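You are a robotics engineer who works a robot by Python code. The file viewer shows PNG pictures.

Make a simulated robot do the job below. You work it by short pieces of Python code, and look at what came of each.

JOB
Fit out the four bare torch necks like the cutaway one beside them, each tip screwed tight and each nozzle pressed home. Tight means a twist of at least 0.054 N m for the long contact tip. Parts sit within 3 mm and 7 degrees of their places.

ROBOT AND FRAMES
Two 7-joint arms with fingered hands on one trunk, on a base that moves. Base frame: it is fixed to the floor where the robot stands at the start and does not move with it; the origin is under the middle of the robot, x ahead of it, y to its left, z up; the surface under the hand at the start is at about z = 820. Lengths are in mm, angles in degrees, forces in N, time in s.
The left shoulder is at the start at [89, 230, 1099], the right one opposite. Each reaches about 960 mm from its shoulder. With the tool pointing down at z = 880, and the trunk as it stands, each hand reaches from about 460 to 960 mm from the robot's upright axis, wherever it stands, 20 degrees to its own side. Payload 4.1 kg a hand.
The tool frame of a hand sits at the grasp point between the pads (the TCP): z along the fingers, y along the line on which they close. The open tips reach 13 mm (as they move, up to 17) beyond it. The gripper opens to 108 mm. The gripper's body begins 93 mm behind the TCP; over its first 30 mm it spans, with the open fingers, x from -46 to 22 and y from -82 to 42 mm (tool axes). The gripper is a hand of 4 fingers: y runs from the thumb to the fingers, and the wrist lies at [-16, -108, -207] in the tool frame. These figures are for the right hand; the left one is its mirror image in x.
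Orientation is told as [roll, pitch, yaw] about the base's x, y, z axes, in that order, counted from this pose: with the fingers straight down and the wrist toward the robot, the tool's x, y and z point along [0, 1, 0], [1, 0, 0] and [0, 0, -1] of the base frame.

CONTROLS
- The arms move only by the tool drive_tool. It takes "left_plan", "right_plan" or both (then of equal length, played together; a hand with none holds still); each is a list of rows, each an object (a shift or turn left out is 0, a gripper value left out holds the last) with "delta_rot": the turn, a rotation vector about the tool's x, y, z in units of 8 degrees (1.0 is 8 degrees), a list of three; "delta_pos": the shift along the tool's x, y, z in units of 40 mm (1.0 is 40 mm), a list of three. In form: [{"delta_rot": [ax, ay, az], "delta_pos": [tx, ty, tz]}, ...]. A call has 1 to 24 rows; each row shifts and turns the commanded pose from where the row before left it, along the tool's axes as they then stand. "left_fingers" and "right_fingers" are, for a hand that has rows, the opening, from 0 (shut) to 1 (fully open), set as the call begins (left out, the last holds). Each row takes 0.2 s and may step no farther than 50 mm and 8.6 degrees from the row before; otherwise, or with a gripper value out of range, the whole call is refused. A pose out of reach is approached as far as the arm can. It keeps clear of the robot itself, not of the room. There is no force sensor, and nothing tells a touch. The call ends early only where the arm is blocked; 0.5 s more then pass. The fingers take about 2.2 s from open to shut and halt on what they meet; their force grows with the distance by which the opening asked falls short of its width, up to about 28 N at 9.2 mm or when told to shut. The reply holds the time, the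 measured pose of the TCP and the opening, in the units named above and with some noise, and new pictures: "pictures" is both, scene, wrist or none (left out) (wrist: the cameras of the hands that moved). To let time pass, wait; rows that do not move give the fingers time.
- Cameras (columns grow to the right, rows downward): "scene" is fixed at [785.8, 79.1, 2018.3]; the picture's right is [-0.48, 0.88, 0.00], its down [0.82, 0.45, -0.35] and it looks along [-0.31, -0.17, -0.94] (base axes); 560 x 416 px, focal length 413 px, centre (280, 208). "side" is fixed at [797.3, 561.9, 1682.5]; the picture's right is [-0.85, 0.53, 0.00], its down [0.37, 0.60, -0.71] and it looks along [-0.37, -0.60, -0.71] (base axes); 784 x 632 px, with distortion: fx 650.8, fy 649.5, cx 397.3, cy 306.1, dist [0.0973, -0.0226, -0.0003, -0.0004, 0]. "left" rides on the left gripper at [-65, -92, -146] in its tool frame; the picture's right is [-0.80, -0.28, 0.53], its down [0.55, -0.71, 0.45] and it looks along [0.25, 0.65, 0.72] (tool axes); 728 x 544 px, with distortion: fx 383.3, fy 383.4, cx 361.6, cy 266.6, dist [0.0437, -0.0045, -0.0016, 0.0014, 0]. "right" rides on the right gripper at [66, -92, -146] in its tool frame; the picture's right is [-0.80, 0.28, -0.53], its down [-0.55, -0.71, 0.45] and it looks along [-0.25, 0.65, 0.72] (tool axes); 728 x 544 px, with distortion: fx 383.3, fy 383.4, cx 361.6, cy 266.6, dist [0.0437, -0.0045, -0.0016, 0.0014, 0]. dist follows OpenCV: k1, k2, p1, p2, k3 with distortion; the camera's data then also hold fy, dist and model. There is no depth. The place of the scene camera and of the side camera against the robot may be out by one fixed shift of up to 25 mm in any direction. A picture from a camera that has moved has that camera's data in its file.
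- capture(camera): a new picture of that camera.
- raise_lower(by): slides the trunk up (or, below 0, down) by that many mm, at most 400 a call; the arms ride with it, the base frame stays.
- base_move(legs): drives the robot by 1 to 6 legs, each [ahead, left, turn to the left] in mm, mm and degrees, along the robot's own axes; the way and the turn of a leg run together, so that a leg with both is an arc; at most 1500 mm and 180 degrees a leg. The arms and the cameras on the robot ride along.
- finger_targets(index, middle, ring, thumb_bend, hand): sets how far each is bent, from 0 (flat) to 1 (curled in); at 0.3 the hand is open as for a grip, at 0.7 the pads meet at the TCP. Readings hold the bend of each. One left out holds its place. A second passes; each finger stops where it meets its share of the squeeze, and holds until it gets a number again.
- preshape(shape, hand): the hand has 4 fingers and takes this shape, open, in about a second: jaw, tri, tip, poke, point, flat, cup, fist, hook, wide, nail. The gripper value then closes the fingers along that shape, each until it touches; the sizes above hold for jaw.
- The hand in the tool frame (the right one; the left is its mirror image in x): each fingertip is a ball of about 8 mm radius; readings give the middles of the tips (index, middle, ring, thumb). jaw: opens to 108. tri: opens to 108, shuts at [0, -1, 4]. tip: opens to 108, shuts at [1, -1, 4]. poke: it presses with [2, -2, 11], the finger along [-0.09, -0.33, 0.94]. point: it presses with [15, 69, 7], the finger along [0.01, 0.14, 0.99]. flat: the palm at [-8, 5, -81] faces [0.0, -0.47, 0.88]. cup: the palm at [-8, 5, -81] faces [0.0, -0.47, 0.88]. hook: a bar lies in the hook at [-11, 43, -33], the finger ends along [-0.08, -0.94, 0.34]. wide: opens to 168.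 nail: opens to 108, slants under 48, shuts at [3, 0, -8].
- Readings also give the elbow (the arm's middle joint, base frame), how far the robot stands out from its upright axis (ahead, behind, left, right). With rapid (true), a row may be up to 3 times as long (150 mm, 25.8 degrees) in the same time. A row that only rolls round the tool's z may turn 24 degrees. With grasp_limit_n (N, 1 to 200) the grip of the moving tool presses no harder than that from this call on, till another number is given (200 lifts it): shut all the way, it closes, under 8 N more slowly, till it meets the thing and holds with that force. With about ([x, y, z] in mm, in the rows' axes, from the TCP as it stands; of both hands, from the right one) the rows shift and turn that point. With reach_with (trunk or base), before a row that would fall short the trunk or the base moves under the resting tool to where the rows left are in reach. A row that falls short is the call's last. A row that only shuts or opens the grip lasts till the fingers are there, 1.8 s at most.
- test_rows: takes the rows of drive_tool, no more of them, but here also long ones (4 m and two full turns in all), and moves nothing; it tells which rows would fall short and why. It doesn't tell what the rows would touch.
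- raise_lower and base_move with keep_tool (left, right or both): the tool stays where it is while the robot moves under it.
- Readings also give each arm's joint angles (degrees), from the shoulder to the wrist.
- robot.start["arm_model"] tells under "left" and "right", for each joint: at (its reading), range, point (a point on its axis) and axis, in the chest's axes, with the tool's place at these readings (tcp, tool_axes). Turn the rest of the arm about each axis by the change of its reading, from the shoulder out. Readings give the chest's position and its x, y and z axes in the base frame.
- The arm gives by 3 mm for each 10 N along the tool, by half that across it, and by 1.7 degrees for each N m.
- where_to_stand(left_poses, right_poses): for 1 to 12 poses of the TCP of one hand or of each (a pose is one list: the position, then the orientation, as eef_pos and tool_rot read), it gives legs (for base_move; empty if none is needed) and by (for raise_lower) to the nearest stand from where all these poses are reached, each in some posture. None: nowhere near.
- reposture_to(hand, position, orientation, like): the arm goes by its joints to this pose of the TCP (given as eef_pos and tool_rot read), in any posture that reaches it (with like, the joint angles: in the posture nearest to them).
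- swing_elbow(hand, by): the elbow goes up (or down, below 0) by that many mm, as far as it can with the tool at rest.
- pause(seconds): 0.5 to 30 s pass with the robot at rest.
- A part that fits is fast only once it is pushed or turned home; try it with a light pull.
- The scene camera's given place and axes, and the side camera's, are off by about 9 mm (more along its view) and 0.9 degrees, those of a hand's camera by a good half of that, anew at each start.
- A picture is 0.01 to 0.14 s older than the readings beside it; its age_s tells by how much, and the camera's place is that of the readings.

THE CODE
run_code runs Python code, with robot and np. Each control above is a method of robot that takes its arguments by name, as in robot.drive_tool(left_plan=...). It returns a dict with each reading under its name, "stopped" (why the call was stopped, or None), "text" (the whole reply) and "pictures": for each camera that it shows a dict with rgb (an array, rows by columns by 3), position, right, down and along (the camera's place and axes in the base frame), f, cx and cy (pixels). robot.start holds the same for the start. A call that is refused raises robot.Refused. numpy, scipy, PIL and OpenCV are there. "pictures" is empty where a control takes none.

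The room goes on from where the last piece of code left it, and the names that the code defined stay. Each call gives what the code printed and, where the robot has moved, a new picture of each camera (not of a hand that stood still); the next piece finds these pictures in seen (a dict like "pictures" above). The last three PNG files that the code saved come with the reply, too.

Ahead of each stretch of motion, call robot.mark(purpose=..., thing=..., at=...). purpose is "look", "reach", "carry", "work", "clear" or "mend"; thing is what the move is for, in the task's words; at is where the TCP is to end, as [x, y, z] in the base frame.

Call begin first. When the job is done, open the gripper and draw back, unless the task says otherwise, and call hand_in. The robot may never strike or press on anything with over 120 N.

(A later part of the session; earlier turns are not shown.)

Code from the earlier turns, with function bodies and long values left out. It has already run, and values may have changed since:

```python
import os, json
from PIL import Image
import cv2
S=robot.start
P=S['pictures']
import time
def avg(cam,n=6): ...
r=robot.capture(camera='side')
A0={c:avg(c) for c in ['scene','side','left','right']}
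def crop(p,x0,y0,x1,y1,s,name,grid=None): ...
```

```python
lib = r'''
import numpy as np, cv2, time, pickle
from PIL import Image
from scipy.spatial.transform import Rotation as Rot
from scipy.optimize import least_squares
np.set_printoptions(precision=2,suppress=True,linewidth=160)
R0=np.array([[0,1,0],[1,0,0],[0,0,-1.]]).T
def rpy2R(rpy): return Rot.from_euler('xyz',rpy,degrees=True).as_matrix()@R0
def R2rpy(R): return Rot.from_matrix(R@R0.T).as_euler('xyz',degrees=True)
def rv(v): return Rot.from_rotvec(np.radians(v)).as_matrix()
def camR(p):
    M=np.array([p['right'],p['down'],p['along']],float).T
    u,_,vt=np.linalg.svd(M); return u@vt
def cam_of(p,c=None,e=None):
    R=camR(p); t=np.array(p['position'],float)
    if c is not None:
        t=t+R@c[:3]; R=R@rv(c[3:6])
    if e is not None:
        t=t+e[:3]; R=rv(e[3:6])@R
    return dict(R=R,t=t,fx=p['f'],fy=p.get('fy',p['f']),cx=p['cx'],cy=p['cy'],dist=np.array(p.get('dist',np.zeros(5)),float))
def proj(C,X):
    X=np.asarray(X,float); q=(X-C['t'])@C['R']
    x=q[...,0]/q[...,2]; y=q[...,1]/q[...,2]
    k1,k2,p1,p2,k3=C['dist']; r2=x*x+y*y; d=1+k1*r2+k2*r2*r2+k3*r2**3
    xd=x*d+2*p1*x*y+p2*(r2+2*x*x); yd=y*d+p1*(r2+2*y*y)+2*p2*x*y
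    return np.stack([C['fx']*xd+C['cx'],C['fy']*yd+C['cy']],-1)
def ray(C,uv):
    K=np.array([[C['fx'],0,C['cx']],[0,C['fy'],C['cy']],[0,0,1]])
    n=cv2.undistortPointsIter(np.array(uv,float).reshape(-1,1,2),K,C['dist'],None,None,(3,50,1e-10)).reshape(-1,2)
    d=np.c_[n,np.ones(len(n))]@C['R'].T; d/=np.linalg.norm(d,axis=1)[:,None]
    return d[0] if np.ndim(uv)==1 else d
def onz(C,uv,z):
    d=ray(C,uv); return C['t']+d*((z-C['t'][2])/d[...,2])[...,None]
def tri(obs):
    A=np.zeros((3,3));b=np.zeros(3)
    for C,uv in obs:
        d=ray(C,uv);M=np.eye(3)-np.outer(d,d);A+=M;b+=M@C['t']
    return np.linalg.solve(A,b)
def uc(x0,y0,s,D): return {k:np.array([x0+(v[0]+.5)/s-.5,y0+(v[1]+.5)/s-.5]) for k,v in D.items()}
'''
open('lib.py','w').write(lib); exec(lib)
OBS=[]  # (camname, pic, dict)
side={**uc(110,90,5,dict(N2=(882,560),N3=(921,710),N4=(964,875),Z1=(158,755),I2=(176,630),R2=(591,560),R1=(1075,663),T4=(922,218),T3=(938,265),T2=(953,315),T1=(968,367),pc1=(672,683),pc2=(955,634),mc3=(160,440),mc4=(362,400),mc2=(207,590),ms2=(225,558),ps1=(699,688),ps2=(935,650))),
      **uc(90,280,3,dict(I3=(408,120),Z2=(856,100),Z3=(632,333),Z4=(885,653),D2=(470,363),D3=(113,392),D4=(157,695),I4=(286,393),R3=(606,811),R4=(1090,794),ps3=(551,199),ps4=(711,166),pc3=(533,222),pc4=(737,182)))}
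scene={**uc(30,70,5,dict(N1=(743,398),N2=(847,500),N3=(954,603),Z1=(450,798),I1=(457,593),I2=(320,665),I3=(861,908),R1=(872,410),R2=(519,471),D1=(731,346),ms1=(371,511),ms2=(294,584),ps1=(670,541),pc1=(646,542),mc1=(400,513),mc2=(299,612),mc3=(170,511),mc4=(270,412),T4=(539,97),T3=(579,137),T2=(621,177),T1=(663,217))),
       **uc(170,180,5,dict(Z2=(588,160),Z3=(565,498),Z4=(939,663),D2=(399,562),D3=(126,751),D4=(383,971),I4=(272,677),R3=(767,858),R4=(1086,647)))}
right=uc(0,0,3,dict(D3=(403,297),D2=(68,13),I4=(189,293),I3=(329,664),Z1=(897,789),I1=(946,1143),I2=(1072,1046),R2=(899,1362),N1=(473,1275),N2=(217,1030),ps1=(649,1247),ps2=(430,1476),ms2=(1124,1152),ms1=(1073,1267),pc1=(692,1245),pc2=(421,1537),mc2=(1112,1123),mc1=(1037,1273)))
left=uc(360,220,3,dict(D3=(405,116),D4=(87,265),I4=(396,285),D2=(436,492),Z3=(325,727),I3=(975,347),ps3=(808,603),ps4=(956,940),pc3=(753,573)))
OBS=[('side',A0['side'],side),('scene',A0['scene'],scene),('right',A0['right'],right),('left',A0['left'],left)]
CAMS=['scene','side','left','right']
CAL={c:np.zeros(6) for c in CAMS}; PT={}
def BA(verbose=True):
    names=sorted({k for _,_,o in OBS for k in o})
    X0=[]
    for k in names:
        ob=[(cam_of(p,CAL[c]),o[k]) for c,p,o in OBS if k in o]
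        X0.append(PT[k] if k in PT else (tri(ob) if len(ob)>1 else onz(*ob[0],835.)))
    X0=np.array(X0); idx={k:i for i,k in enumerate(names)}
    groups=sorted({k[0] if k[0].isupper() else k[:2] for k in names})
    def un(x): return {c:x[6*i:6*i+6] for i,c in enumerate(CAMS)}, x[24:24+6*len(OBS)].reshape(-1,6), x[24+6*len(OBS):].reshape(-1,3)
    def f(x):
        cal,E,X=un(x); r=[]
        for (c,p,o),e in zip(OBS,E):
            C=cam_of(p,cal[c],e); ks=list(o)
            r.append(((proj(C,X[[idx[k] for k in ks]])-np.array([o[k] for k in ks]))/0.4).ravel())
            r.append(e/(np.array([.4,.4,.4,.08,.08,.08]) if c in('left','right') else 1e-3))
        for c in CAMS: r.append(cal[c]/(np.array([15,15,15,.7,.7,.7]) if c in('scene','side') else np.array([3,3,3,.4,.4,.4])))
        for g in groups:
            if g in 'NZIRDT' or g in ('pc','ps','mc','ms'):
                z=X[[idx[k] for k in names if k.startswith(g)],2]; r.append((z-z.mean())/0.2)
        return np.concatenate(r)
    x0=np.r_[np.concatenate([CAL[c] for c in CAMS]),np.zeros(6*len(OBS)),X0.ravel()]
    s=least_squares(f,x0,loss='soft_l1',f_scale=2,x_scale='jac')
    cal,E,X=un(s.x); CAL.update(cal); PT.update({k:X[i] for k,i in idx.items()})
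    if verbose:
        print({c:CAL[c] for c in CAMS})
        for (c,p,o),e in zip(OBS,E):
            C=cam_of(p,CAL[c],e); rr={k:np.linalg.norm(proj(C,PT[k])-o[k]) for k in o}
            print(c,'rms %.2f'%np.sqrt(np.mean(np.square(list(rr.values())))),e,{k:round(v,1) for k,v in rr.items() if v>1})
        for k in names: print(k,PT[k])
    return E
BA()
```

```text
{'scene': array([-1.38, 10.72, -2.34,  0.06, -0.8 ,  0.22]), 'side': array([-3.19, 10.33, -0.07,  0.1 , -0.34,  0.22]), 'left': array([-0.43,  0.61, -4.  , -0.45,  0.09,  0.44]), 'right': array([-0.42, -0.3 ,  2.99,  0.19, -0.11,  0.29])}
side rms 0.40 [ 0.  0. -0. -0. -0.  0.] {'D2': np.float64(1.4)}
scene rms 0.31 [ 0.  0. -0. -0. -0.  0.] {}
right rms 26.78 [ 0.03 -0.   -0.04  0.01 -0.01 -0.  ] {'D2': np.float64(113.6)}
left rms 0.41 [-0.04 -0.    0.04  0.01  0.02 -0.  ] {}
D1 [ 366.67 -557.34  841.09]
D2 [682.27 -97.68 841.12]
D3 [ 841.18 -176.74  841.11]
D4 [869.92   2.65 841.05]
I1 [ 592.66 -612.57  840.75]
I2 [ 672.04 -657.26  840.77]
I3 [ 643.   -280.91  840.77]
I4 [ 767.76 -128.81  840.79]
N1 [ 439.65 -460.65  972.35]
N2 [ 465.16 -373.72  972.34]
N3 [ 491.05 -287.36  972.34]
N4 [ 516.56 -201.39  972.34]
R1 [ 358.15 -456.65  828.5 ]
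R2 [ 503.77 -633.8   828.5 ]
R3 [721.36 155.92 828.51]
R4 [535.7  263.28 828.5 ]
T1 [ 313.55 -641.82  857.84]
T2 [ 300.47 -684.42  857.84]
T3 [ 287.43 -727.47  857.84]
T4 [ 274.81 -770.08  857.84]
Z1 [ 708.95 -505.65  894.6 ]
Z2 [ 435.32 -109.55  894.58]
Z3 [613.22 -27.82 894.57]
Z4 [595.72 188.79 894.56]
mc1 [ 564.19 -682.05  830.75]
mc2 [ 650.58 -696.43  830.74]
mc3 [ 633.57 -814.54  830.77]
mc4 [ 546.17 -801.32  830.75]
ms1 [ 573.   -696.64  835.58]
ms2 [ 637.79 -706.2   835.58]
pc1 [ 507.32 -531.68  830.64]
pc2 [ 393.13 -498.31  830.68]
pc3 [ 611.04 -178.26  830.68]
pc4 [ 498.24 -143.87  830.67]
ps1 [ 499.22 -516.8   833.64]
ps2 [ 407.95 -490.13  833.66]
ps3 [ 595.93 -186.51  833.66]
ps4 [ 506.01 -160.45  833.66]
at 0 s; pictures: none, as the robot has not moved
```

```python
right['D4']=right.pop('D2')
BA(False)
for k in sorted(PT): print(k,PT[k],end=' | ')
Cs=cam_of(A0['side'],CAL['side']); Cc=cam_of(A0['scene'],CAL['scene'])
print()
print('table corners',[onz(Cs,uv,823.) for uv in [(115,129),(313,106),(488,572),(88,600)]], onz(Cc,(405,311),823.), onz(Cc,(216,400),823.))
print('model', tri([(Cs,(142,110)),(Cc,(53.5,141))]), tri([(Cs,(152.5,144)),(Cc,(67,153))]))
lib2=r'''
AM=robot.start['arm_model']
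def FK(h,q,chest):
    m=AM[h]; R=np.eye(3); t=np.zeros(3); pts=[]
    for i in range(7):
        a=np.array(m['axis'][i]);a=a/np.linalg.norm(a); p=np.array(m['point'][i]); pts.append(R@p+t)
        Ri=rv(a*(q[i]-m['at'][i])); t=t+R@(p-Ri@p); R=R@Ri
    cp,cR=chest
    T=np.array(m['tool_axes']).T; u,_,vt=np.linalg.svd(T); T=u@vt
    return cp+cR@(R@np.array(m['tcp'])+t), cR@R@T, [cp+cR@p for p in pts]
def chest_of(r): return np.array(r['chest position']), np.array(r['chest axes']).T
def IK(h,p,R,chest,q0,w=0.02,marg=4):
    rg=np.array(AM[h]['range']); mid=rg.mean(1)
    def f(q):
        P,Q,_=FK(h,q,chest); return np.r_[P-p,3*np.degrees(Rot.from_matrix(Q@R.T).as_rotvec()),w*(q-q0)]
    s=least_squares(f,np.clip(q0,rg[:,0]+marg+.1,rg[:,1]-marg-.1),bounds=(rg[:,0]+marg,rg[:,1]-marg),max_nfev=40)
    return s.x,np.linalg.norm(s.fun[:6])
def pose(r,h): return np.array(r[h+'_eef_pos'],float), rpy2R(r[h+'_tool_rot'])
def rows_between(p0,Ra,p1,Rb,step=45.,astep=8.,n=None,ease=False):
    d=np.linalg.norm(p1-p0); w=Rot.from_matrix(Ra.T@Rb).as_rotvec(); a=np.degrees(np.linalg.norm(w))
    if n is None: n=max(1,int(np.ceil(max(d/step,a/astep)-1e-9)))
    return [(p0+(p1-p0)*(i+1)/n, Ra@Rot.from_rotvec(w*(i+1)/n).as_matrix()) for i in range(n)]
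def to_rows(p,R,poses):
    rows=[]
    for P,Q in poses:
        rows.append({'delta_pos':[float(v) for v in R.T@(P-p)/40.],'delta_rot':[float(v) for v in np.degrees(Rot.from_matrix(R.T@Q).as_rotvec())/8.]}); p,R=P,Q
    return rows
'''
open('lib2.py','w').write(lib2); exec(lib2)
ch=chest_of(S)
for h in ['left','right']:
    P_,R_,pts=FK(h,S[h+'_joint angles'],ch); print(P_,R2rpy(R_),S[h+'_eef_pos'],pts[3])
import inspect
print([m for m in dir(robot) if not m.startswith('_')])
```

```text
D1 [ 366.89 -558.32  840.5 ] | D2 [681.21 -98.2  840.49] | D3 [ 841.9  -177.86  840.56] | D4 [870.1    1.82 840.45] | I1 [ 592.83 -613.18  840.8 ] | I2 [ 672.26 -657.98  840.8 ] | I3 [ 643.36 -281.98  840.85] | I4 [ 768.32 -129.95  840.84] | N1 [ 440.19 -461.    973.09] | N2 [ 465.83 -374.32  973.08] | N3 [ 491.29 -287.99  973.08] | N4 [ 516.75 -201.97  973.08] | R1 [ 358.31 -457.51  828.37] | R2 [ 504.03 -634.28  828.36] | R3 [721.3  155.28 828.37] | R4 [535.14 262.7  828.36] | T1 [ 313.98 -642.43  857.76] | T2 [ 300.96 -684.96  857.76] | T3 [ 287.99 -727.92  857.76] | T4 [ 275.44 -770.44  857.76] | Z1 [ 709.36 -506.61  894.55] | Z2 [ 435.03 -110.68  894.53] | Z3 [612.95 -28.78 894.52] | Z4 [595.34 187.96 894.52] | mc1 [ 564.46 -682.9   830.03] | mc2 [ 650.93 -697.53  830.02] | mc3 [ 634.1  -815.48  830.05] | mc4 [ 546.64 -802.28  830.03] | ms1 [ 573.27 -697.57  834.76] | ms2 [ 638.17 -707.34  834.76] | pc1 [ 507.72 -532.12  830.76] | pc2 [ 393.67 -498.46  830.81] | pc3 [ 611.01 -179.24  830.79] | pc4 [ 498.15 -144.7   830.79] | ps1 [ 499.66 -517.24  833.72] | ps2 [ 408.51 -490.34  833.75] | ps3 [ 595.9  -187.5   833.73] | ps4 [ 505.94 -161.53  833.73] | 
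table corners [array([  624.13, -1071.42,   823.  ]), array([ 150.88, -925.24,  823.  ]), array([515.8 , 314.52, 823.  ]), array([960.27,  72.42, 823.  ])] [515.2  310.16 823.  ] [965.13 -36.88 823.  ]
model [ 595.99 -767.76 1006.5 ] [ 594.65 -772.29  926.74]
[ 617.4   -90.49 1200.58] [-0.06 -0.1   0.01] [623.3, -93.0, 1198.0] [ 414.15  226.19 1302.13]
[ 458.11 -508.08 1193.12] [-0.01 -0.16  0.02] [462.2, -510.7, 1190.3] [  33.66 -564.45 1270.82]
['Refused', 'start']
at 0 s; pictures: none, as the robot has not moved
```

```python
tdir=(PT['N4']-PT['N1'])[:2]; tdir/=np.linalg.norm(tdir); ndir=np.array([tdir[1],-tdir[0]])
TH=np.degrees(np.arctan2(ndir[1],ndir[0])); print(TH)
for k in sorted(PT):
    if k[0].isupper(): print(k,np.round([PT[k][:2]@ndir,PT[k][:2]@tdir]),end=' ')
print()
def yawrange(h,p,chest,y0,q0):
    q,e=IK(h,p,rpy2R([0,0,y0]),chest,np.array(q0),w=0.005)
    q,e=IK(h,p,rpy2R([0,0,y0]),chest,q)
    if e>1: return None
    out=[]
    for sg in (-1,1):
        qq=q.copy(); y=y0
        while abs(y-y0)<200:
            q2,e=IK(h,p,rpy2R([0,0,y+sg*10]),chest,qq)
            if e>1: break
            y+=sg*10; qq=q2
        out.append(y)
    return out,q.round()
for dz in [0,100]:
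  for n in [500,550,620]:
    for t in [-135,-45,45,135]:
        chest=(np.array([0,0,1068.5+dz]),np.eye(3))
        print(dz,n,t,yawrange('right',np.array([n,t,995.]),chest,30,S['right_joint angles']))
```

```text
-16.46464508020807
D1 [ 510. -431.] D2 [681.  99.] D3 [858.  68.] D4 [834. 248.] I1 [ 742. -420.] I2 [ 831. -440.] I3 [697. -88.] I4 [774.  93.] N1 [ 553. -317.] N2 [ 553. -227.] N3 [ 553. -137.] N4 [553. -47.] R1 [ 473. -337.] R2 [ 663. -465.] R3 [648. 353.] R4 [439. 404.] T1 [ 483. -527.] T2 [ 483. -572.] T3 [ 482. -616.] T4 [ 483. -661.] Z1 [ 824. -285.] Z2 [449.  17.] Z3 [596. 146.] Z4 [518. 349.] 
0 500 -135 None
0 500 -45 None
0 500 45 ([-110, 230], array([ 86.,  41., -60., 133.,  65., -90.,  79.]))
0 500 135 ([-100, 230], array([101.,  33., -74., 123.,  66., -79.,  87.]))
0 550 -135 ([-130, 230], array([ 69.,  64., -44., 135.,  72., -82.,  54.]))
0 550 -45 None
0 550 45 None
0 550 135 ([-110, 190], array([100.,  33., -75., 116.,  66., -76.,  79.]))
0 620 -135 ([-130, 220], array([ 74.,  61., -51., 122.,  72., -76.,  47.]))
0 620 -45 ([-130, 210], array([ 78.,  49., -54., 119.,  67., -82.,  54.]))
0 620 45 None
0 620 135 ([-90, 150], array([ 98.,  31., -74., 103.,  67., -72.,  68.]))
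100 500 -135 None
100 500 -45 ([30, 230], array([  48.,   30.,  -39.,  140.,   43., -110.,   53.]))
100 500 45 ([-100, 230], array([ 88.,  43., -82., 135.,  50., -76.,  88.]))
100 500 135 ([-100, 230], array([ 89.,  28., -80., 124.,  51., -80.,  89.]))
100 550 -135 ([-120, 230], array([ 55.,  59., -48., 136.,  56., -80.,  53.]))
100 550 -45 ([-120, 230], array([ 71.,  52., -65., 133.,  52., -78.,  67.]))
100 550 45 ([-110, 230], array([ 85.,  42., -78., 127.,  52., -74.,  79.]))
100 550 135 ([-110, 230], array([ 93.,  30., -84., 117.,  54., -71.,  85.]))
100 620 -135 ([-130, 230], array([ 59.,  56., -50., 123.,  58., -75.,  46.]))
100 620 -45 ([-120, 230], array([ 75.,  51., -69., 120.,  56., -69.,  60.]))
100 620 45 ([-120, 220], array([ 74.,  36., -65., 113.,  52., -78.,  62.]))
100 620 135 ([-100, 160], array([ 88.,  28., -78., 104.,  55., -70.,  71.]))
at 0 s; pictures: none, as the robot has not moved
```

```python
F=rv([0,0,TH])
def W(n,t,z): return F@np.array([n,t,z],float)
def TF(p): return F.T@np.array(p,float)
def Ry(yaw,pitch=0,roll=0): return rpy2R([roll,pitch,yaw+TH])
def IK(h,p,R,chest,q0,w=0.02,marg=4,nfev=150):
    rg=np.array(AM[h]['range']); q0=np.array(q0,float)
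    def f(q):
        P,Q,_=FK(h,q,chest); return np.r_[P-p,3*np.degrees(Rot.from_matrix(Q@R.T).as_rotvec()),w*(q-q0)]
    s=least_squares(f,np.clip(q0,rg[:,0]+marg+.1,rg[:,1]-marg-.1),bounds=(rg[:,0]+marg,rg[:,1]-marg),max_nfev=nfev)
    return s.x,np.linalg.norm(s.fun[:6])
chest=(W(0,-250,1068.5),F)
qR=[70,55,-50,110,70,-75,50]; qL=[70,55,-50,110,70,-75,50]
MOUNT={}
for h in ['left','right']:
    p,R=pose(S,h); pic=S['pictures'][h]; MOUNT[h]=(R.T@(pic['position']-p),R.T@camR(pic)); print(MOUNT[h][0])
def handcam(h,p,R):
    pic=dict(S['pictures'][h]); pic['position']=p+R@MOUNT[h][0]; M=R@MOUNT[h][1]; pic['right'],pic['down'],pic['along']=M.T
    return cam_of(pic,CAL[h])
model=np.array([595.,-770,965])
for (cn,ct,cz) in [(660,-730,1080),(680,-740,1070),(700,-750,1070),(640,-760,1080)]:
  for yaw,pitch in [(25,-15),(35,-15),(45,-15),(40,-25)]:
    R=Ry(yaw,pitch); p=W(cn,ct,cz)-R@MOUNT['right'][0]
    q,e=IK('right',p,R,chest,qR,w=0.005)
    C=handcam('right',p,R)
    print((cn,ct,cz),yaw,pitch,'tcp',TF(p).round(),'err %.1f'%e,q.round(),proj(C,model+[0,0,45]).round(),proj(C,model-[0,0,45]).round(),'model in tool',(R.T@(model-p)).round())
```

```text
[ -64.68  -93.37 -145.85]
[  64.35  -91.05 -145.43]
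(660, -730, 1080) 25 -15 tcp [ 801. -735.  963.] err 0.0 [ 59.  64. -31.  67.  88. -59. -18.] [143.  -3.] [ 96. 165.] model in tool [155.  57.  13.]
(660, -730, 1080) 35 -15 tcp [ 800. -711.  963.] err 0.0 [ 61.  60. -27.  62.  92. -67. -30.] [230.  52.] [169. 193.] model in tool [122.  70.  17.]
(660, -730, 1080) 45 -15 tcp [ 794. -687.  963.] err 0.0 [ 63.  57. -24.  57.  95. -74. -40.] [299. 100.] [228. 222.] model in tool [87. 77. 19.]
(660, -730, 1080) 40 -25 tcp [ 812. -687.  987.] err 0.0 [ 59.  57. -18.  61.  96. -66. -37.] [226. 142.] [154. 270.] model in tool [104.  43.  44.]
(680, -740, 1070) 25 -15 tcp [ 821. -745.  953.] err 0.0 [ 63.  60. -31.  58.  89. -60. -24.] [ 78. -71.] [ 43. 136.] model in tool [173.  47.   0.]
(680, -740, 1070) 35 -15 tcp [ 820. -721.  953.] err 0.0 [ 65.  56. -27.  51.  92. -68. -37.] [186.  -2.] [129. 166.] model in tool [141.  62.   4.]
(680, -740, 1070) 45 -15 tcp [ 814. -697.  953.] err 0.0 [ 68.  53. -24.  44.  95. -76. -48.] [266.  54.] [197. 195.] model in tool [108.  72.   7.]
(680, -740, 1070) 40 -25 tcp [ 832. -697.  977.] err 0.0 [ 64.  54. -18.  50.  96. -68. -44.] [188.  98.] [116. 243.] model in tool [125.  39.  31.]
(700, -750, 1070) 25 -15 tcp [ 841. -755.  953.] err 0.0 [ 68.  56. -32.  44.  89. -62. -32.] [ -14. -125.] [-27. 119.] model in tool [190.  33.  -3.]
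(700, -750, 1070) 35 -15 tcp [ 840. -731.  953.] err 0.0 [ 74.  51. -28.  32.  92. -70. -48.] [122. -43.] [ 76. 148.] model in tool [161.  52.   2.]
(700, -750, 1070) 45 -15 tcp [ 834. -707.  953.] err 4.1 [ 79.  47. -24.  21.  91. -77. -61.] [217.  20.] [155. 178.] model in tool [129.  66.   5.]
(700, -750, 1070) 40 -25 tcp [ 852. -707.  977.] err 0.0 [ 75.  49. -18.  28.  94. -71. -57.] [132.  66.] [ 65. 227.] model in tool [145.  31.  27.]
(640, -760, 1080) 25 -15 tcp [ 781. -765.  963.] err 0.0 [ 56.  67. -28.  67.  90. -61. -20.] [143. -34.] [100. 127.] model in tool [174.  87.  21.]
(640, -760, 1080) 35 -15 tcp [ 780. -741.  963.] err 0.0 [ 58.  63. -24.  63.  94. -68. -32.] [234.  27.] [178. 160.] model in tool [135. 102.  25.]
(640, -760, 1080) 45 -15 tcp [ 774. -717.  963.] err 0.0 [ 61.  60. -21.  58.  97. -76. -42.] [305.  78.] [240. 193.] model in tool [ 94. 111.  28.]
(640, -760, 1080) 40 -25 tcp [ 792. -717.  987.] err 0.0 [ 56.  59. -14.  62.  97. -68. -39.] [230. 121.] [166. 237.] model in tool [114.  74.  59.]
at 0 s; pictures: none, as the robot has not moved
```

```python
LOG=[]
def show(r,hs=('left','right')):
    print('t',r.get('time_s'),'stopped',r['stopped'])
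    for h in hs:
        p,R=pose(r,h); print(h,TF(p),R2rpy(F.T@R),'w',r[h+'_grip_width'],r[h+'_shape'],'q',np.round(r[h+'_joint angles']),'\n   tips',r[h+'_fingertips'],'bend',r[h+'_bend'])
robot.mark(purpose='look',thing='cutaway torch neck',at=[float(v) for v in W(462,-761,1190)])
r=robot.base_move(legs=[[-34.5,-246.3,-16.5]])
print(r['text']); show(r)
```

```text
time_s: 2.0
left_eef_pos: [505.7, -494.1, 1197.5]
left_tool_rot: [-0.2, 0.3, -16.0]
left_grip_width: 107.6
left_shape: jaw
left_bend: [0.3, 0.3, 0.3, 0.3]
left_fingertips: [[-8.7, 60.9, 4.8], [10.0, 61.3, 4.1], [28.0, 62.4, -0.5], [7.1, -61.2, 2.2]]
left_joint angles: [118.7, 30.2, -65.4, 64.4, -99.4, 95.5, -120.9]
left_elbow: [397.0, -130.2, 1302.0]
right_eef_pos: [237.2, -850.4, 1191.3]
right_tool_rot: [0.0, 0.3, -16.1]
right_grip_width: 107.8
right_shape: jaw
right_bend: [0.3, 0.3, 0.3, 0.3]
right_fingertips: [[9.0, 61.1, 4.3], [-10.0, 62.0, 4.2], [-27.5, 62.1, -0.1], [-7.1, -60.6, 2.1]]
right_joint angles: [46.1, 123.6, -17.1, 111.8, 115.8, -72.4, 23.5]
right_elbow: [-192.0, -789.1, 1268.1]
trunk travel left (down, up): [-575.0, 365.0]
robot x, y, heading: [-66.9, -236.9, -15.8]
stands out: [706.0, 289.0, 312.0, 646.0]
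chest position: [-65.2, -237.0, 1068.4]
chest axes: [[0.9611, -0.2761, -0.0036], [0.2761, 0.9611, -0.0001], [0.0035, -0.0009, 1.0]]
t 2.0 stopped None
left [ 625.   -330.51 1197.5 ] [-0.2   0.3   0.46] w 107.6 jaw q [ 119.   30.  -65.   64.  -99.   96. -121.] 
   tips [[-8.7, 60.9, 4.8], [10.0, 61.3, 4.1], [28.0, 62.4, -0.5], [7.1, -61.2, 2.2]] bend [0.3, 0.3, 0.3, 0.3]
right [ 468.5 -748.3 1191.3] [-0.    0.3   0.36] w 107.8 jaw q [ 46. 124. -17. 112. 116. -72.  24.] 
   tips [[9.0, 61.1, 4.3], [-10.0, 62.0, 4.2], [-27.5, 62.1, -0.1], [-7.1, -60.6, 2.1]] bend [0.3, 0.3, 0.3, 0.3]
at 2 s; pictures: scene, right, left, side
```

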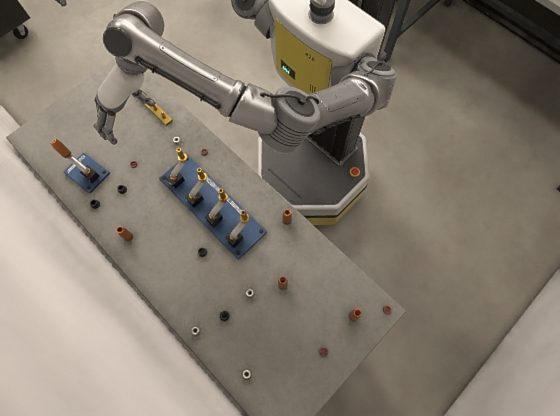

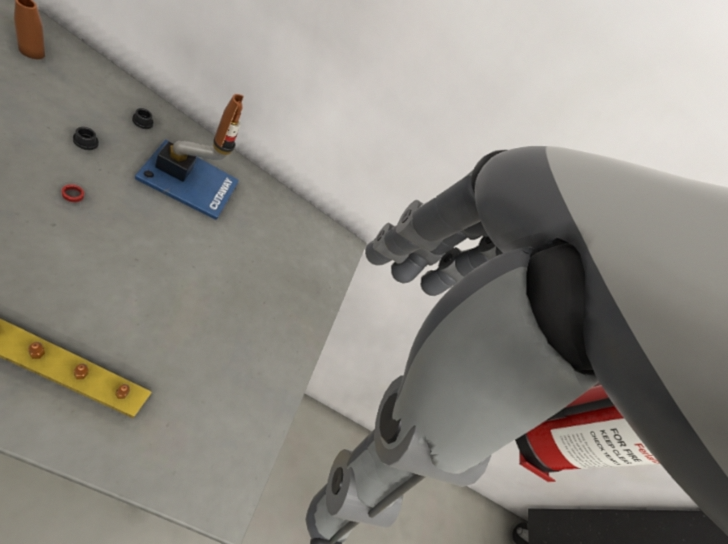

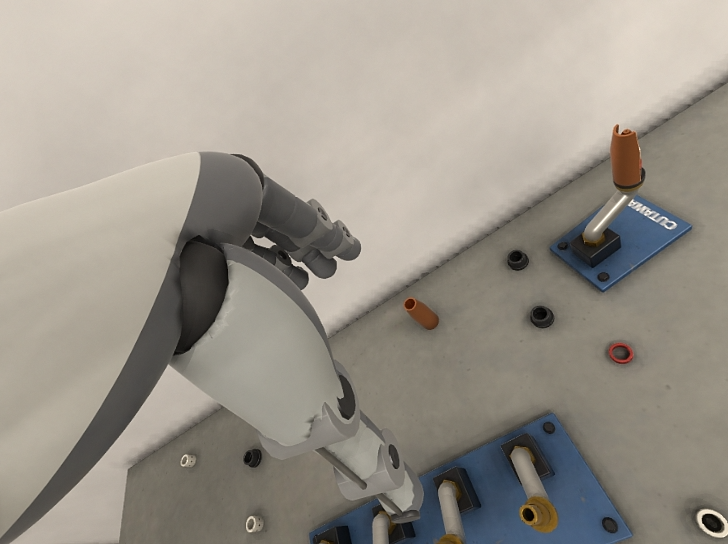

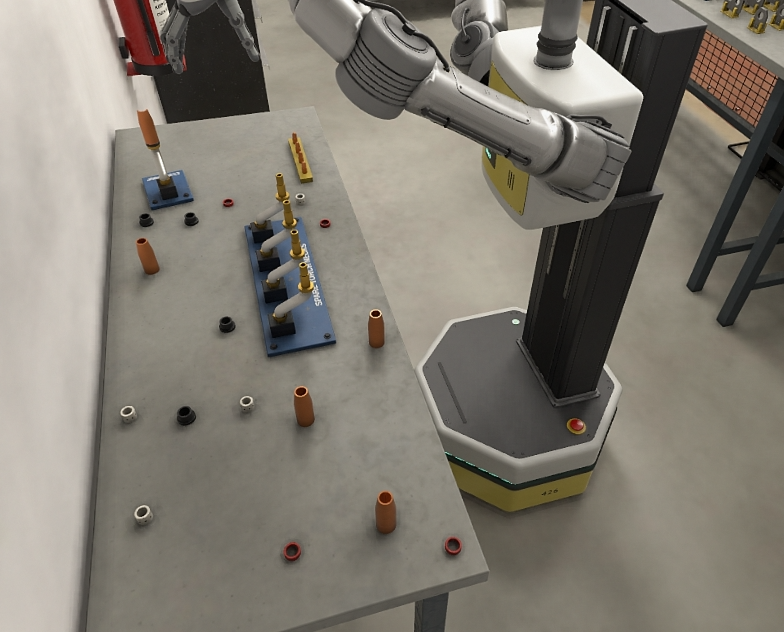

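```python
A1={c:avg(c,10) for c in ['scene','side','left','right']}
crop(A1['right'],195,85,265,170,12,'a.png',10)
crop(A1['right'],0,0,260,430,3,'b.png',20)
crop(A1['left'],380,110,728,544,3,'c.png',20)
ps=[robot.capture(camera='right')['pictures']['right'] for i in range(4)]
for p in ps: print(p['position'],p['along'],p['right'])
```

```text
[ 166.4 -765.  1337.7] [ 0.55 -0.42 -0.72] [ 0.05 -0.85  0.53]
[ 166.4 -765.  1337.7] [ 0.55 -0.42 -0.72] [ 0.05 -0.85  0.53]
[ 166.4 -765.  1337.7] [ 0.55 -0.42 -0.72] [ 0.05 -0.85  0.53]
[ 166.4 -765.  1337.7] [ 0.55 -0.42 -0.72] [ 0.05 -0.85  0.53]
at 2 s; pictures: a.png, b.png, c.png
```

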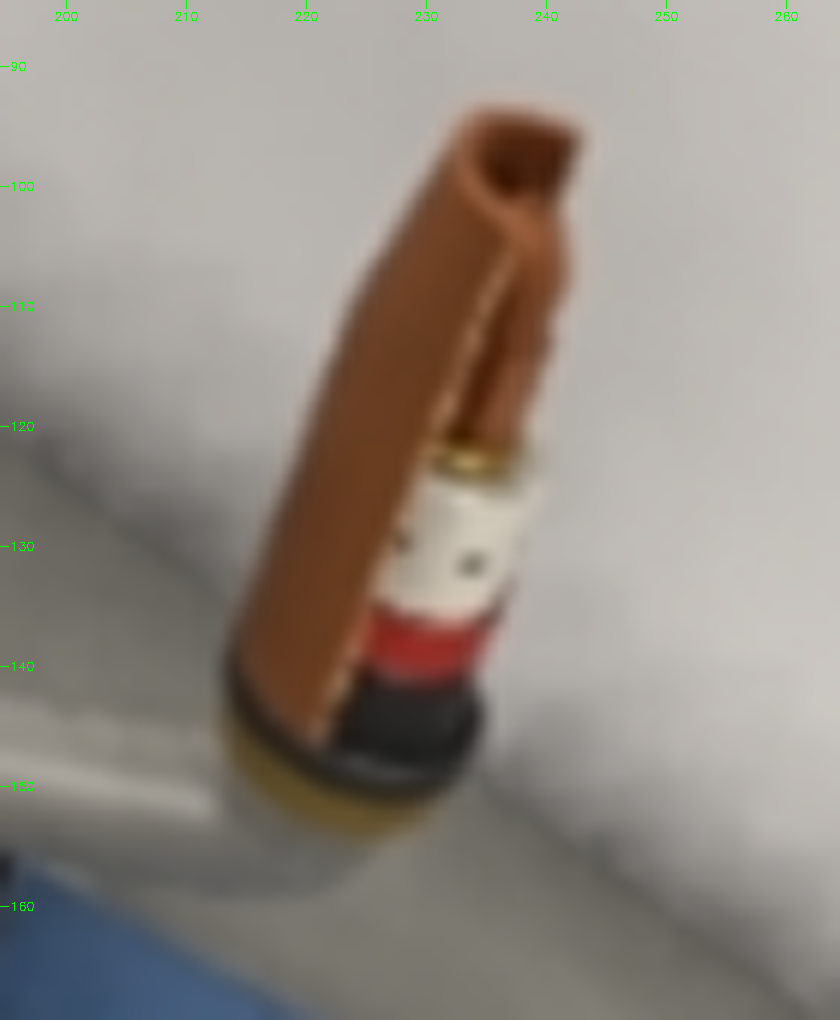

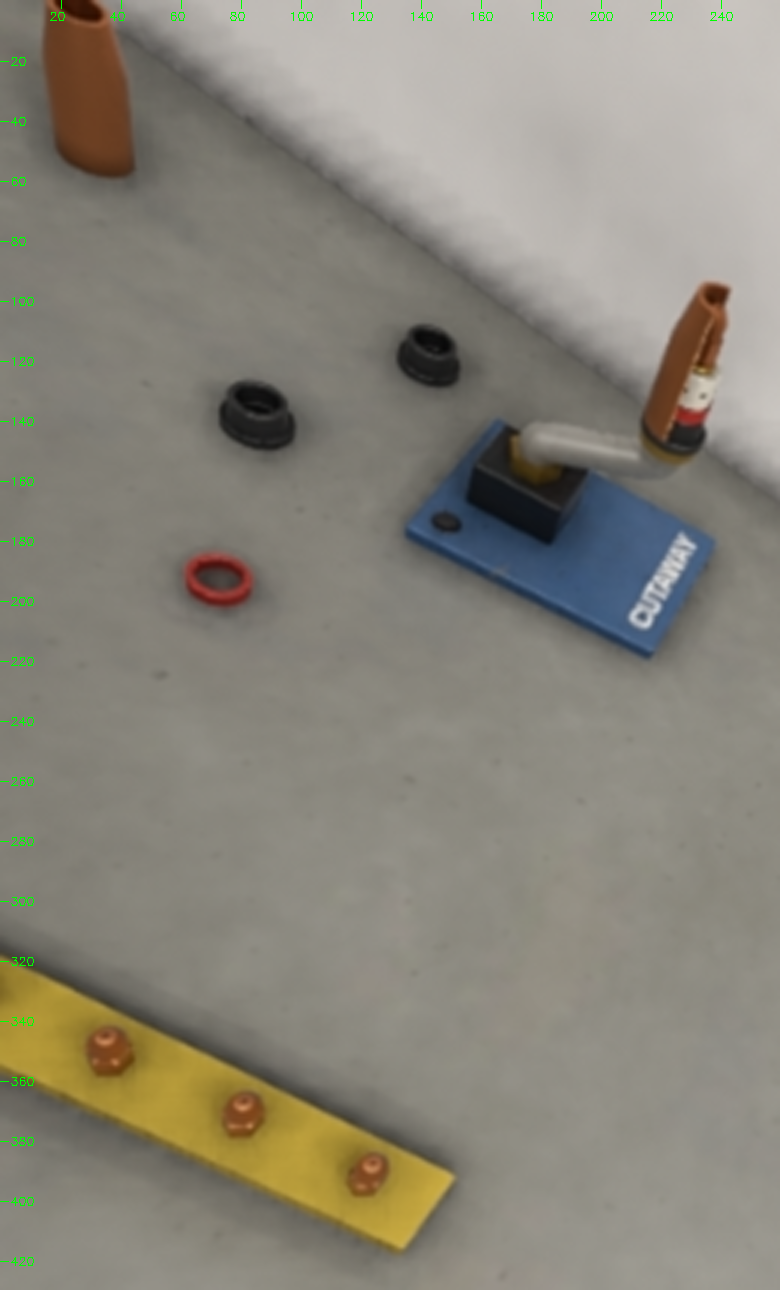

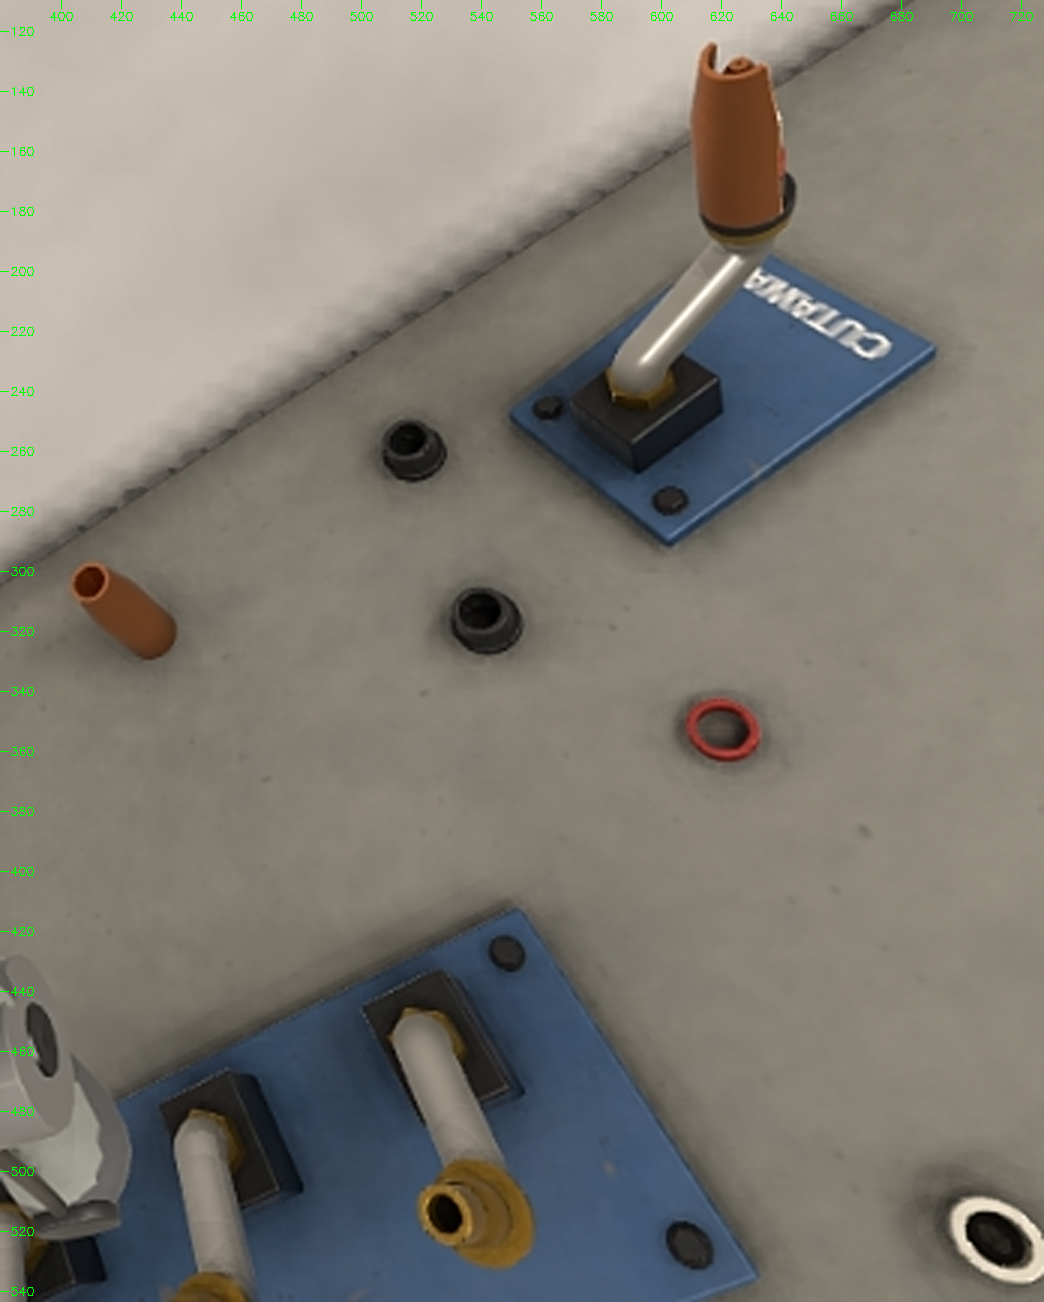

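```python
right1=uc(0,0,3,dict(I1=(256,396),I2=(430,339),R2=(219,576),ms1=(446,521),mc1=(406,529),mc4=(651,653),mc3=(715,541),mc2=(499,420),T2=(106,1039),T3=(244,1103),T4=(373,1163)))
left1=uc(380,110,3,dict(Z1=(90,581),I2=(408,436),I1=(480,608),R2=(723,729),ms2=(548,406),ms1=(670,499),mc2=(510,413),mc1=(669,540),mc4=(936,346),ps1=(507,952),ps2=(690,1245),pc1=(517,908),pc2=(757,1275),N1=(444,1214),D1=(1001,1239)))
OBS+= [('right',A1['right'],right1),('left',A1['left'],left1)]
BA()
crop(A1['right'],15,325,145,410,9,'a.png',10)
crop(A1['left'],160,430,440,544,4,'b.png',20)
crop(A1['side'],255,120,345,300,7,'c.png',10)
```

```text
{'scene': array([-5.58,  4.55, -0.72, -0.23, -0.64,  0.28]), 'side': array([-6.4 ,  5.31, -0.1 , -0.08, -0.23,  0.22]), 'left': array([-0.25,  0.98, -4.15, -0.19,  0.15,  0.48]), 'right': array([-1.1 , -1.88,  3.53,  0.07, -0.01,  0.51])}
side rms 0.35 [ 0. -0. -0. -0. -0.  0.] {'ps1': np.float64(1.1)}
scene rms 0.34 [ 0. -0. -0. -0. -0. -0.] {}
right rms 0.32 [ 0.07 -0.01 -0.08  0.01 -0.   -0.03] {}
left rms 0.31 [-0.13  0.06  0.03  0.02  0.04  0.06] {}
right rms 0.27 [-0.01  0.04  0.04 -0.   -0.    0.02] {}
left rms 0.39 [ 0.06 -0.09  0.   -0.02 -0.02 -0.07] {}
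D1 [ 367.22 -554.46  842.53]
D2 [681.64 -98.47 842.51]
D3 [ 841.64 -178.26  842.57]
D4 [870.27   0.8  842.48]
I1 [ 592.58 -611.79  842.87]
I2 [ 671.76 -656.31  842.85]
I3 [ 643.36 -281.49  842.9 ]
I4 [ 768.38 -130.33  842.88]
N1 [ 440.6  -459.32  974.61]
N2 [ 466.3  -373.09  974.61]
N3 [ 491.79 -287.31  974.6 ]
N4 [ 517.34 -201.68  974.61]
R1 [ 359.31 -455.16  830.51]
R2 [ 503.7  -631.74  830.51]
R3 [722.1  154.23 830.52]
R4 [536.56 261.77 830.51]
T1 [ 315.12 -638.52  860.19]
T2 [ 301.7  -680.91  860.17]
T3 [ 289.41 -723.16  860.2 ]
T4 [ 277.24 -765.45  860.21]
Z1 [ 708.7  -505.54  896.25]
Z2 [ 436.03 -110.44  896.25]
Z3 [613.76 -29.18 896.26]
Z4 [596.36 186.89 896.24]
mc1 [ 563.56 -681.66  831.28]
mc2 [ 650.55 -695.35  831.34]
mc3 [ 633.49 -811.79  831.4 ]
mc4 [ 546.52 -798.72  831.36]
ms1 [ 572.69 -695.25  836.26]
ms2 [ 637.56 -704.77  836.3 ]
pc1 [ 507.71 -530.21  832.45]
pc2 [ 394.19 -496.74  832.48]
pc3 [ 611.46 -179.04  832.49]
pc4 [ 498.87 -144.55  832.47]
ps1 [ 499.44 -515.42  835.52]
ps2 [ 408.99 -488.51  835.55]
ps3 [ 596.36 -187.21  835.54]
ps4 [ 506.8  -161.02  835.55]
at 2 s; pictures: a.png, b.png, c.png
```

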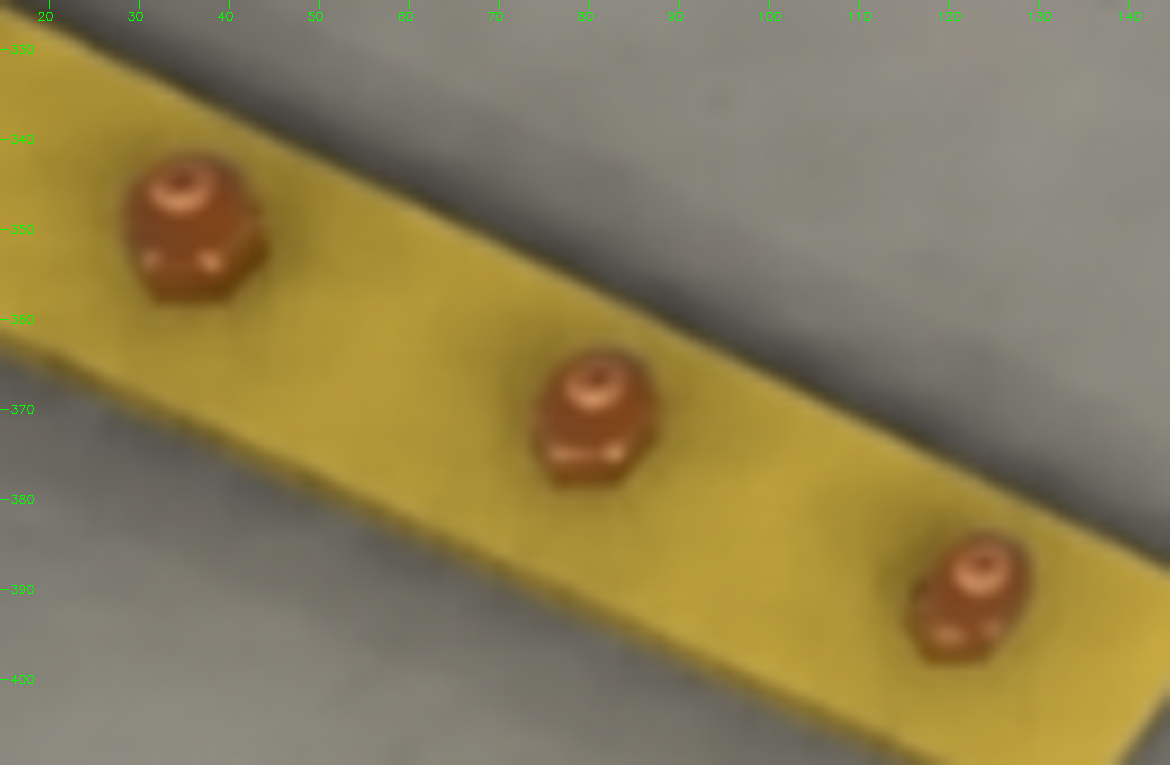

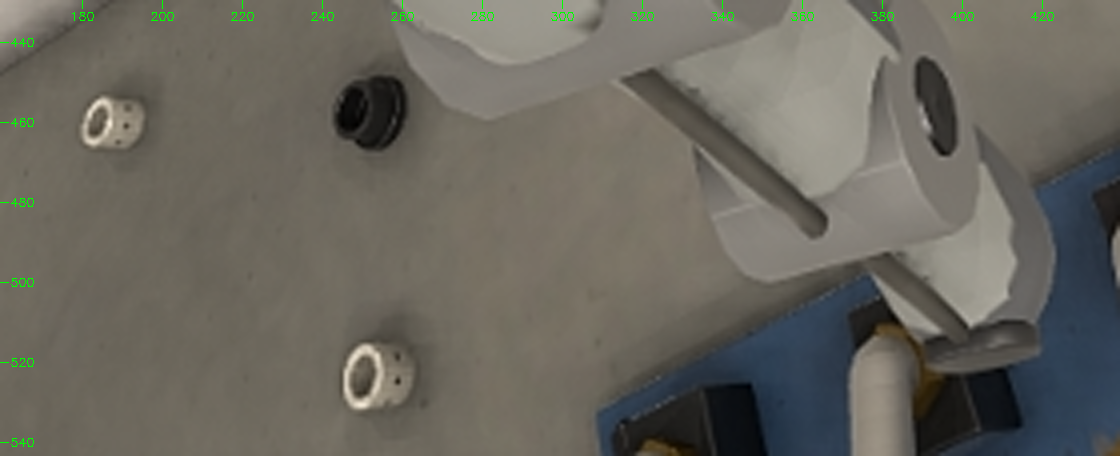

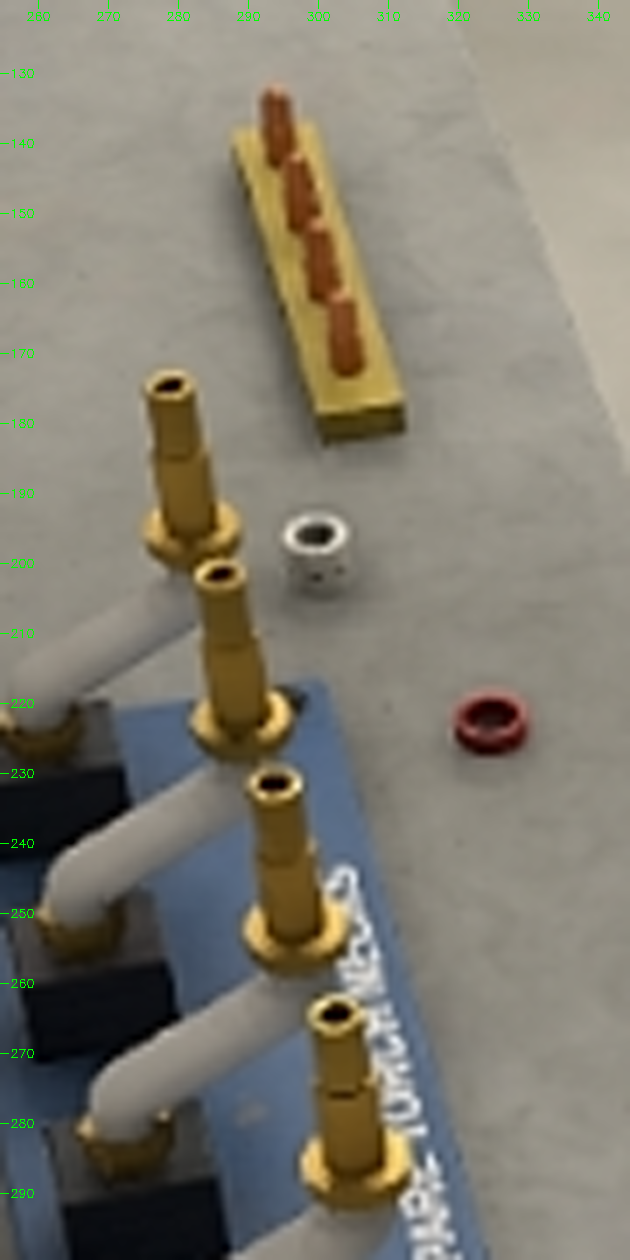

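```python
lib3=r'''
def sample(img,uv,interp=cv2.INTER_CUBIC):
    return cv2.remap(img,uv[...,0].astype(np.float32),uv[...,1].astype(np.float32),interp,borderMode=cv2.BORDER_CONSTANT)
def gam(im,g): return im if g==1 else (255*(im/255.)**g).astype(np.uint8)
def topview(pic,C,c,half=18,s=10,g=1,circ=(),B=None):
    B=F if B is None else B
    a=(np.arange(2*half*s)+.5)/s-half
    U,V=np.meshgrid(a,a)   # right = -t, up = +n
    X=np.asarray(c)+(-V)[...,None]*B[:,0]+(-U)[...,None]*B[:,1]
    im=np.ascontiguousarray(gam(sample(pic['rgb'],proj(C,X)),g))
    for k in range(-half//5*5,half+1,5):
        x=int((k+half)*s); cv2.line(im,(x,0),(x,10 if k else 25),(0,255,0),1); cv2.line(im,(0,x),(10 if k else 25,x),(0,255,0),1)
    for rr in circ:
        for th in np.arange(0,360,10): im[int(round(half*s-.5+rr*s*np.sin(np.radians(th)))),int(round(half*s-.5+rr*s*np.cos(np.radians(th))))]=(0,255,255)
    cv2.drawMarker(im,(half*s,half*s),(0,255,0),cv2.MARKER_CROSS,8,1)
    return im
def elev(pic,C,c,z0,z1,half=20,s=8,g=1):
    d=np.r_[np.asarray(c)[:2]-C['t'][:2],0]; d/=np.linalg.norm(d); rt=np.array([d[1],-d[0],0])
    U,V=np.meshgrid((np.arange(2*half*s)+.5)/s-half,z1-(np.arange(int((z1-z0)*s))+.5)/s)
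    X=np.r_[c[0],c[1],0]+U[...,None]*rt+V[...,None]*np.array([0,0,1.])
    im=np.ascontiguousarray(gam(sample(pic['rgb'],proj(C,X)),g))
    for k in range(-half//5*5,half+1,5):
        x=int((k+half)*s); cv2.line(im,(x,0),(x,10 if k else 25),(0,255,0),1)
    for z in range(int(z0)//5*5+5,int(z1),5):
        y=int((z1-z)*s); cv2.line(im,(0,y),(8,y),(0,255,0),1)
        if z%10==0: cv2.putText(im,str(z),(10,y+4),cv2.FONT_HERSHEY_SIMPLEX,0.4,(0,255,0),1)
    return im
def tile(ims,name,cols=4):
    h=max(i.shape[0] for i in ims); w=max(i.shape[1] for i in ims); rows=(len(ims)+cols-1)//cols
    T=np.zeros((rows*(h+4),min(cols,len(ims))*(w+4),3),np.uint8)
    for k,i in enumerate(ims): T[k//cols*(h+4):k//cols*(h+4)+i.shape[0],k%cols*(w+4):k%cols*(w+4)+i.shape[1]]=i
    Image.fromarray(T).save(name)
'''
open('lib3.py','w').write(lib3); exec(lib3)
def cm(A,c): return A[c],cam_of(A[c],CAL[c])
tile([topview(*cm(A0,'right'),PT['N1']),topview(*cm(A0,'right'),PT['N2']),topview(*cm(A1,'left'),PT['N1']),topview(*cm(A1,'left'),PT['D1']),
      topview(*cm(A0,'left'),PT['I3'],g=.5),topview(*cm(A1,'left'),PT['I1'],g=.5),topview(*cm(A1,'left'),PT['R2']),topview(*cm(A0,'right'),PT['R2']),
      topview(*cm(A0,'left'),PT['D2']),topview(*cm(A0,'left'),PT['Z3']),topview(*cm(A1,'right'),PT['T2']),topview(*cm(A1,'right'),PT['T3'])],'a.png')
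MOD=tri([(cm(A1,'right')[1],(237.3,97.7)),(cm(A1,'left')[1],(624.5,130.5)),(cm(A1,'side')[1],(142,109.5))]); print(MOD)
tile([elev(*cm(A1,'right'),MOD,905,1020),elev(*cm(A1,'side'),MOD,905,1020),elev(*cm(A1,'side'),PT['N4'],905,1020),elev(*cm(A1,'side'),PT['N1'],905,1020)],'b.png')
tile([elev(*cm(A1,'side'),PT['Z4'],805,910),elev(*cm(A1,'right'),PT['I1'],805,910,g=.5),elev(*cm(A0,'right'),PT['D3'],805,910),elev(*cm(A1,'side'),PT['T1'],805,910)],'c.png')
```

```text
[ 594.41 -766.98 1007.42]
at 2 s; pictures: a.png, b.png, c.png
```

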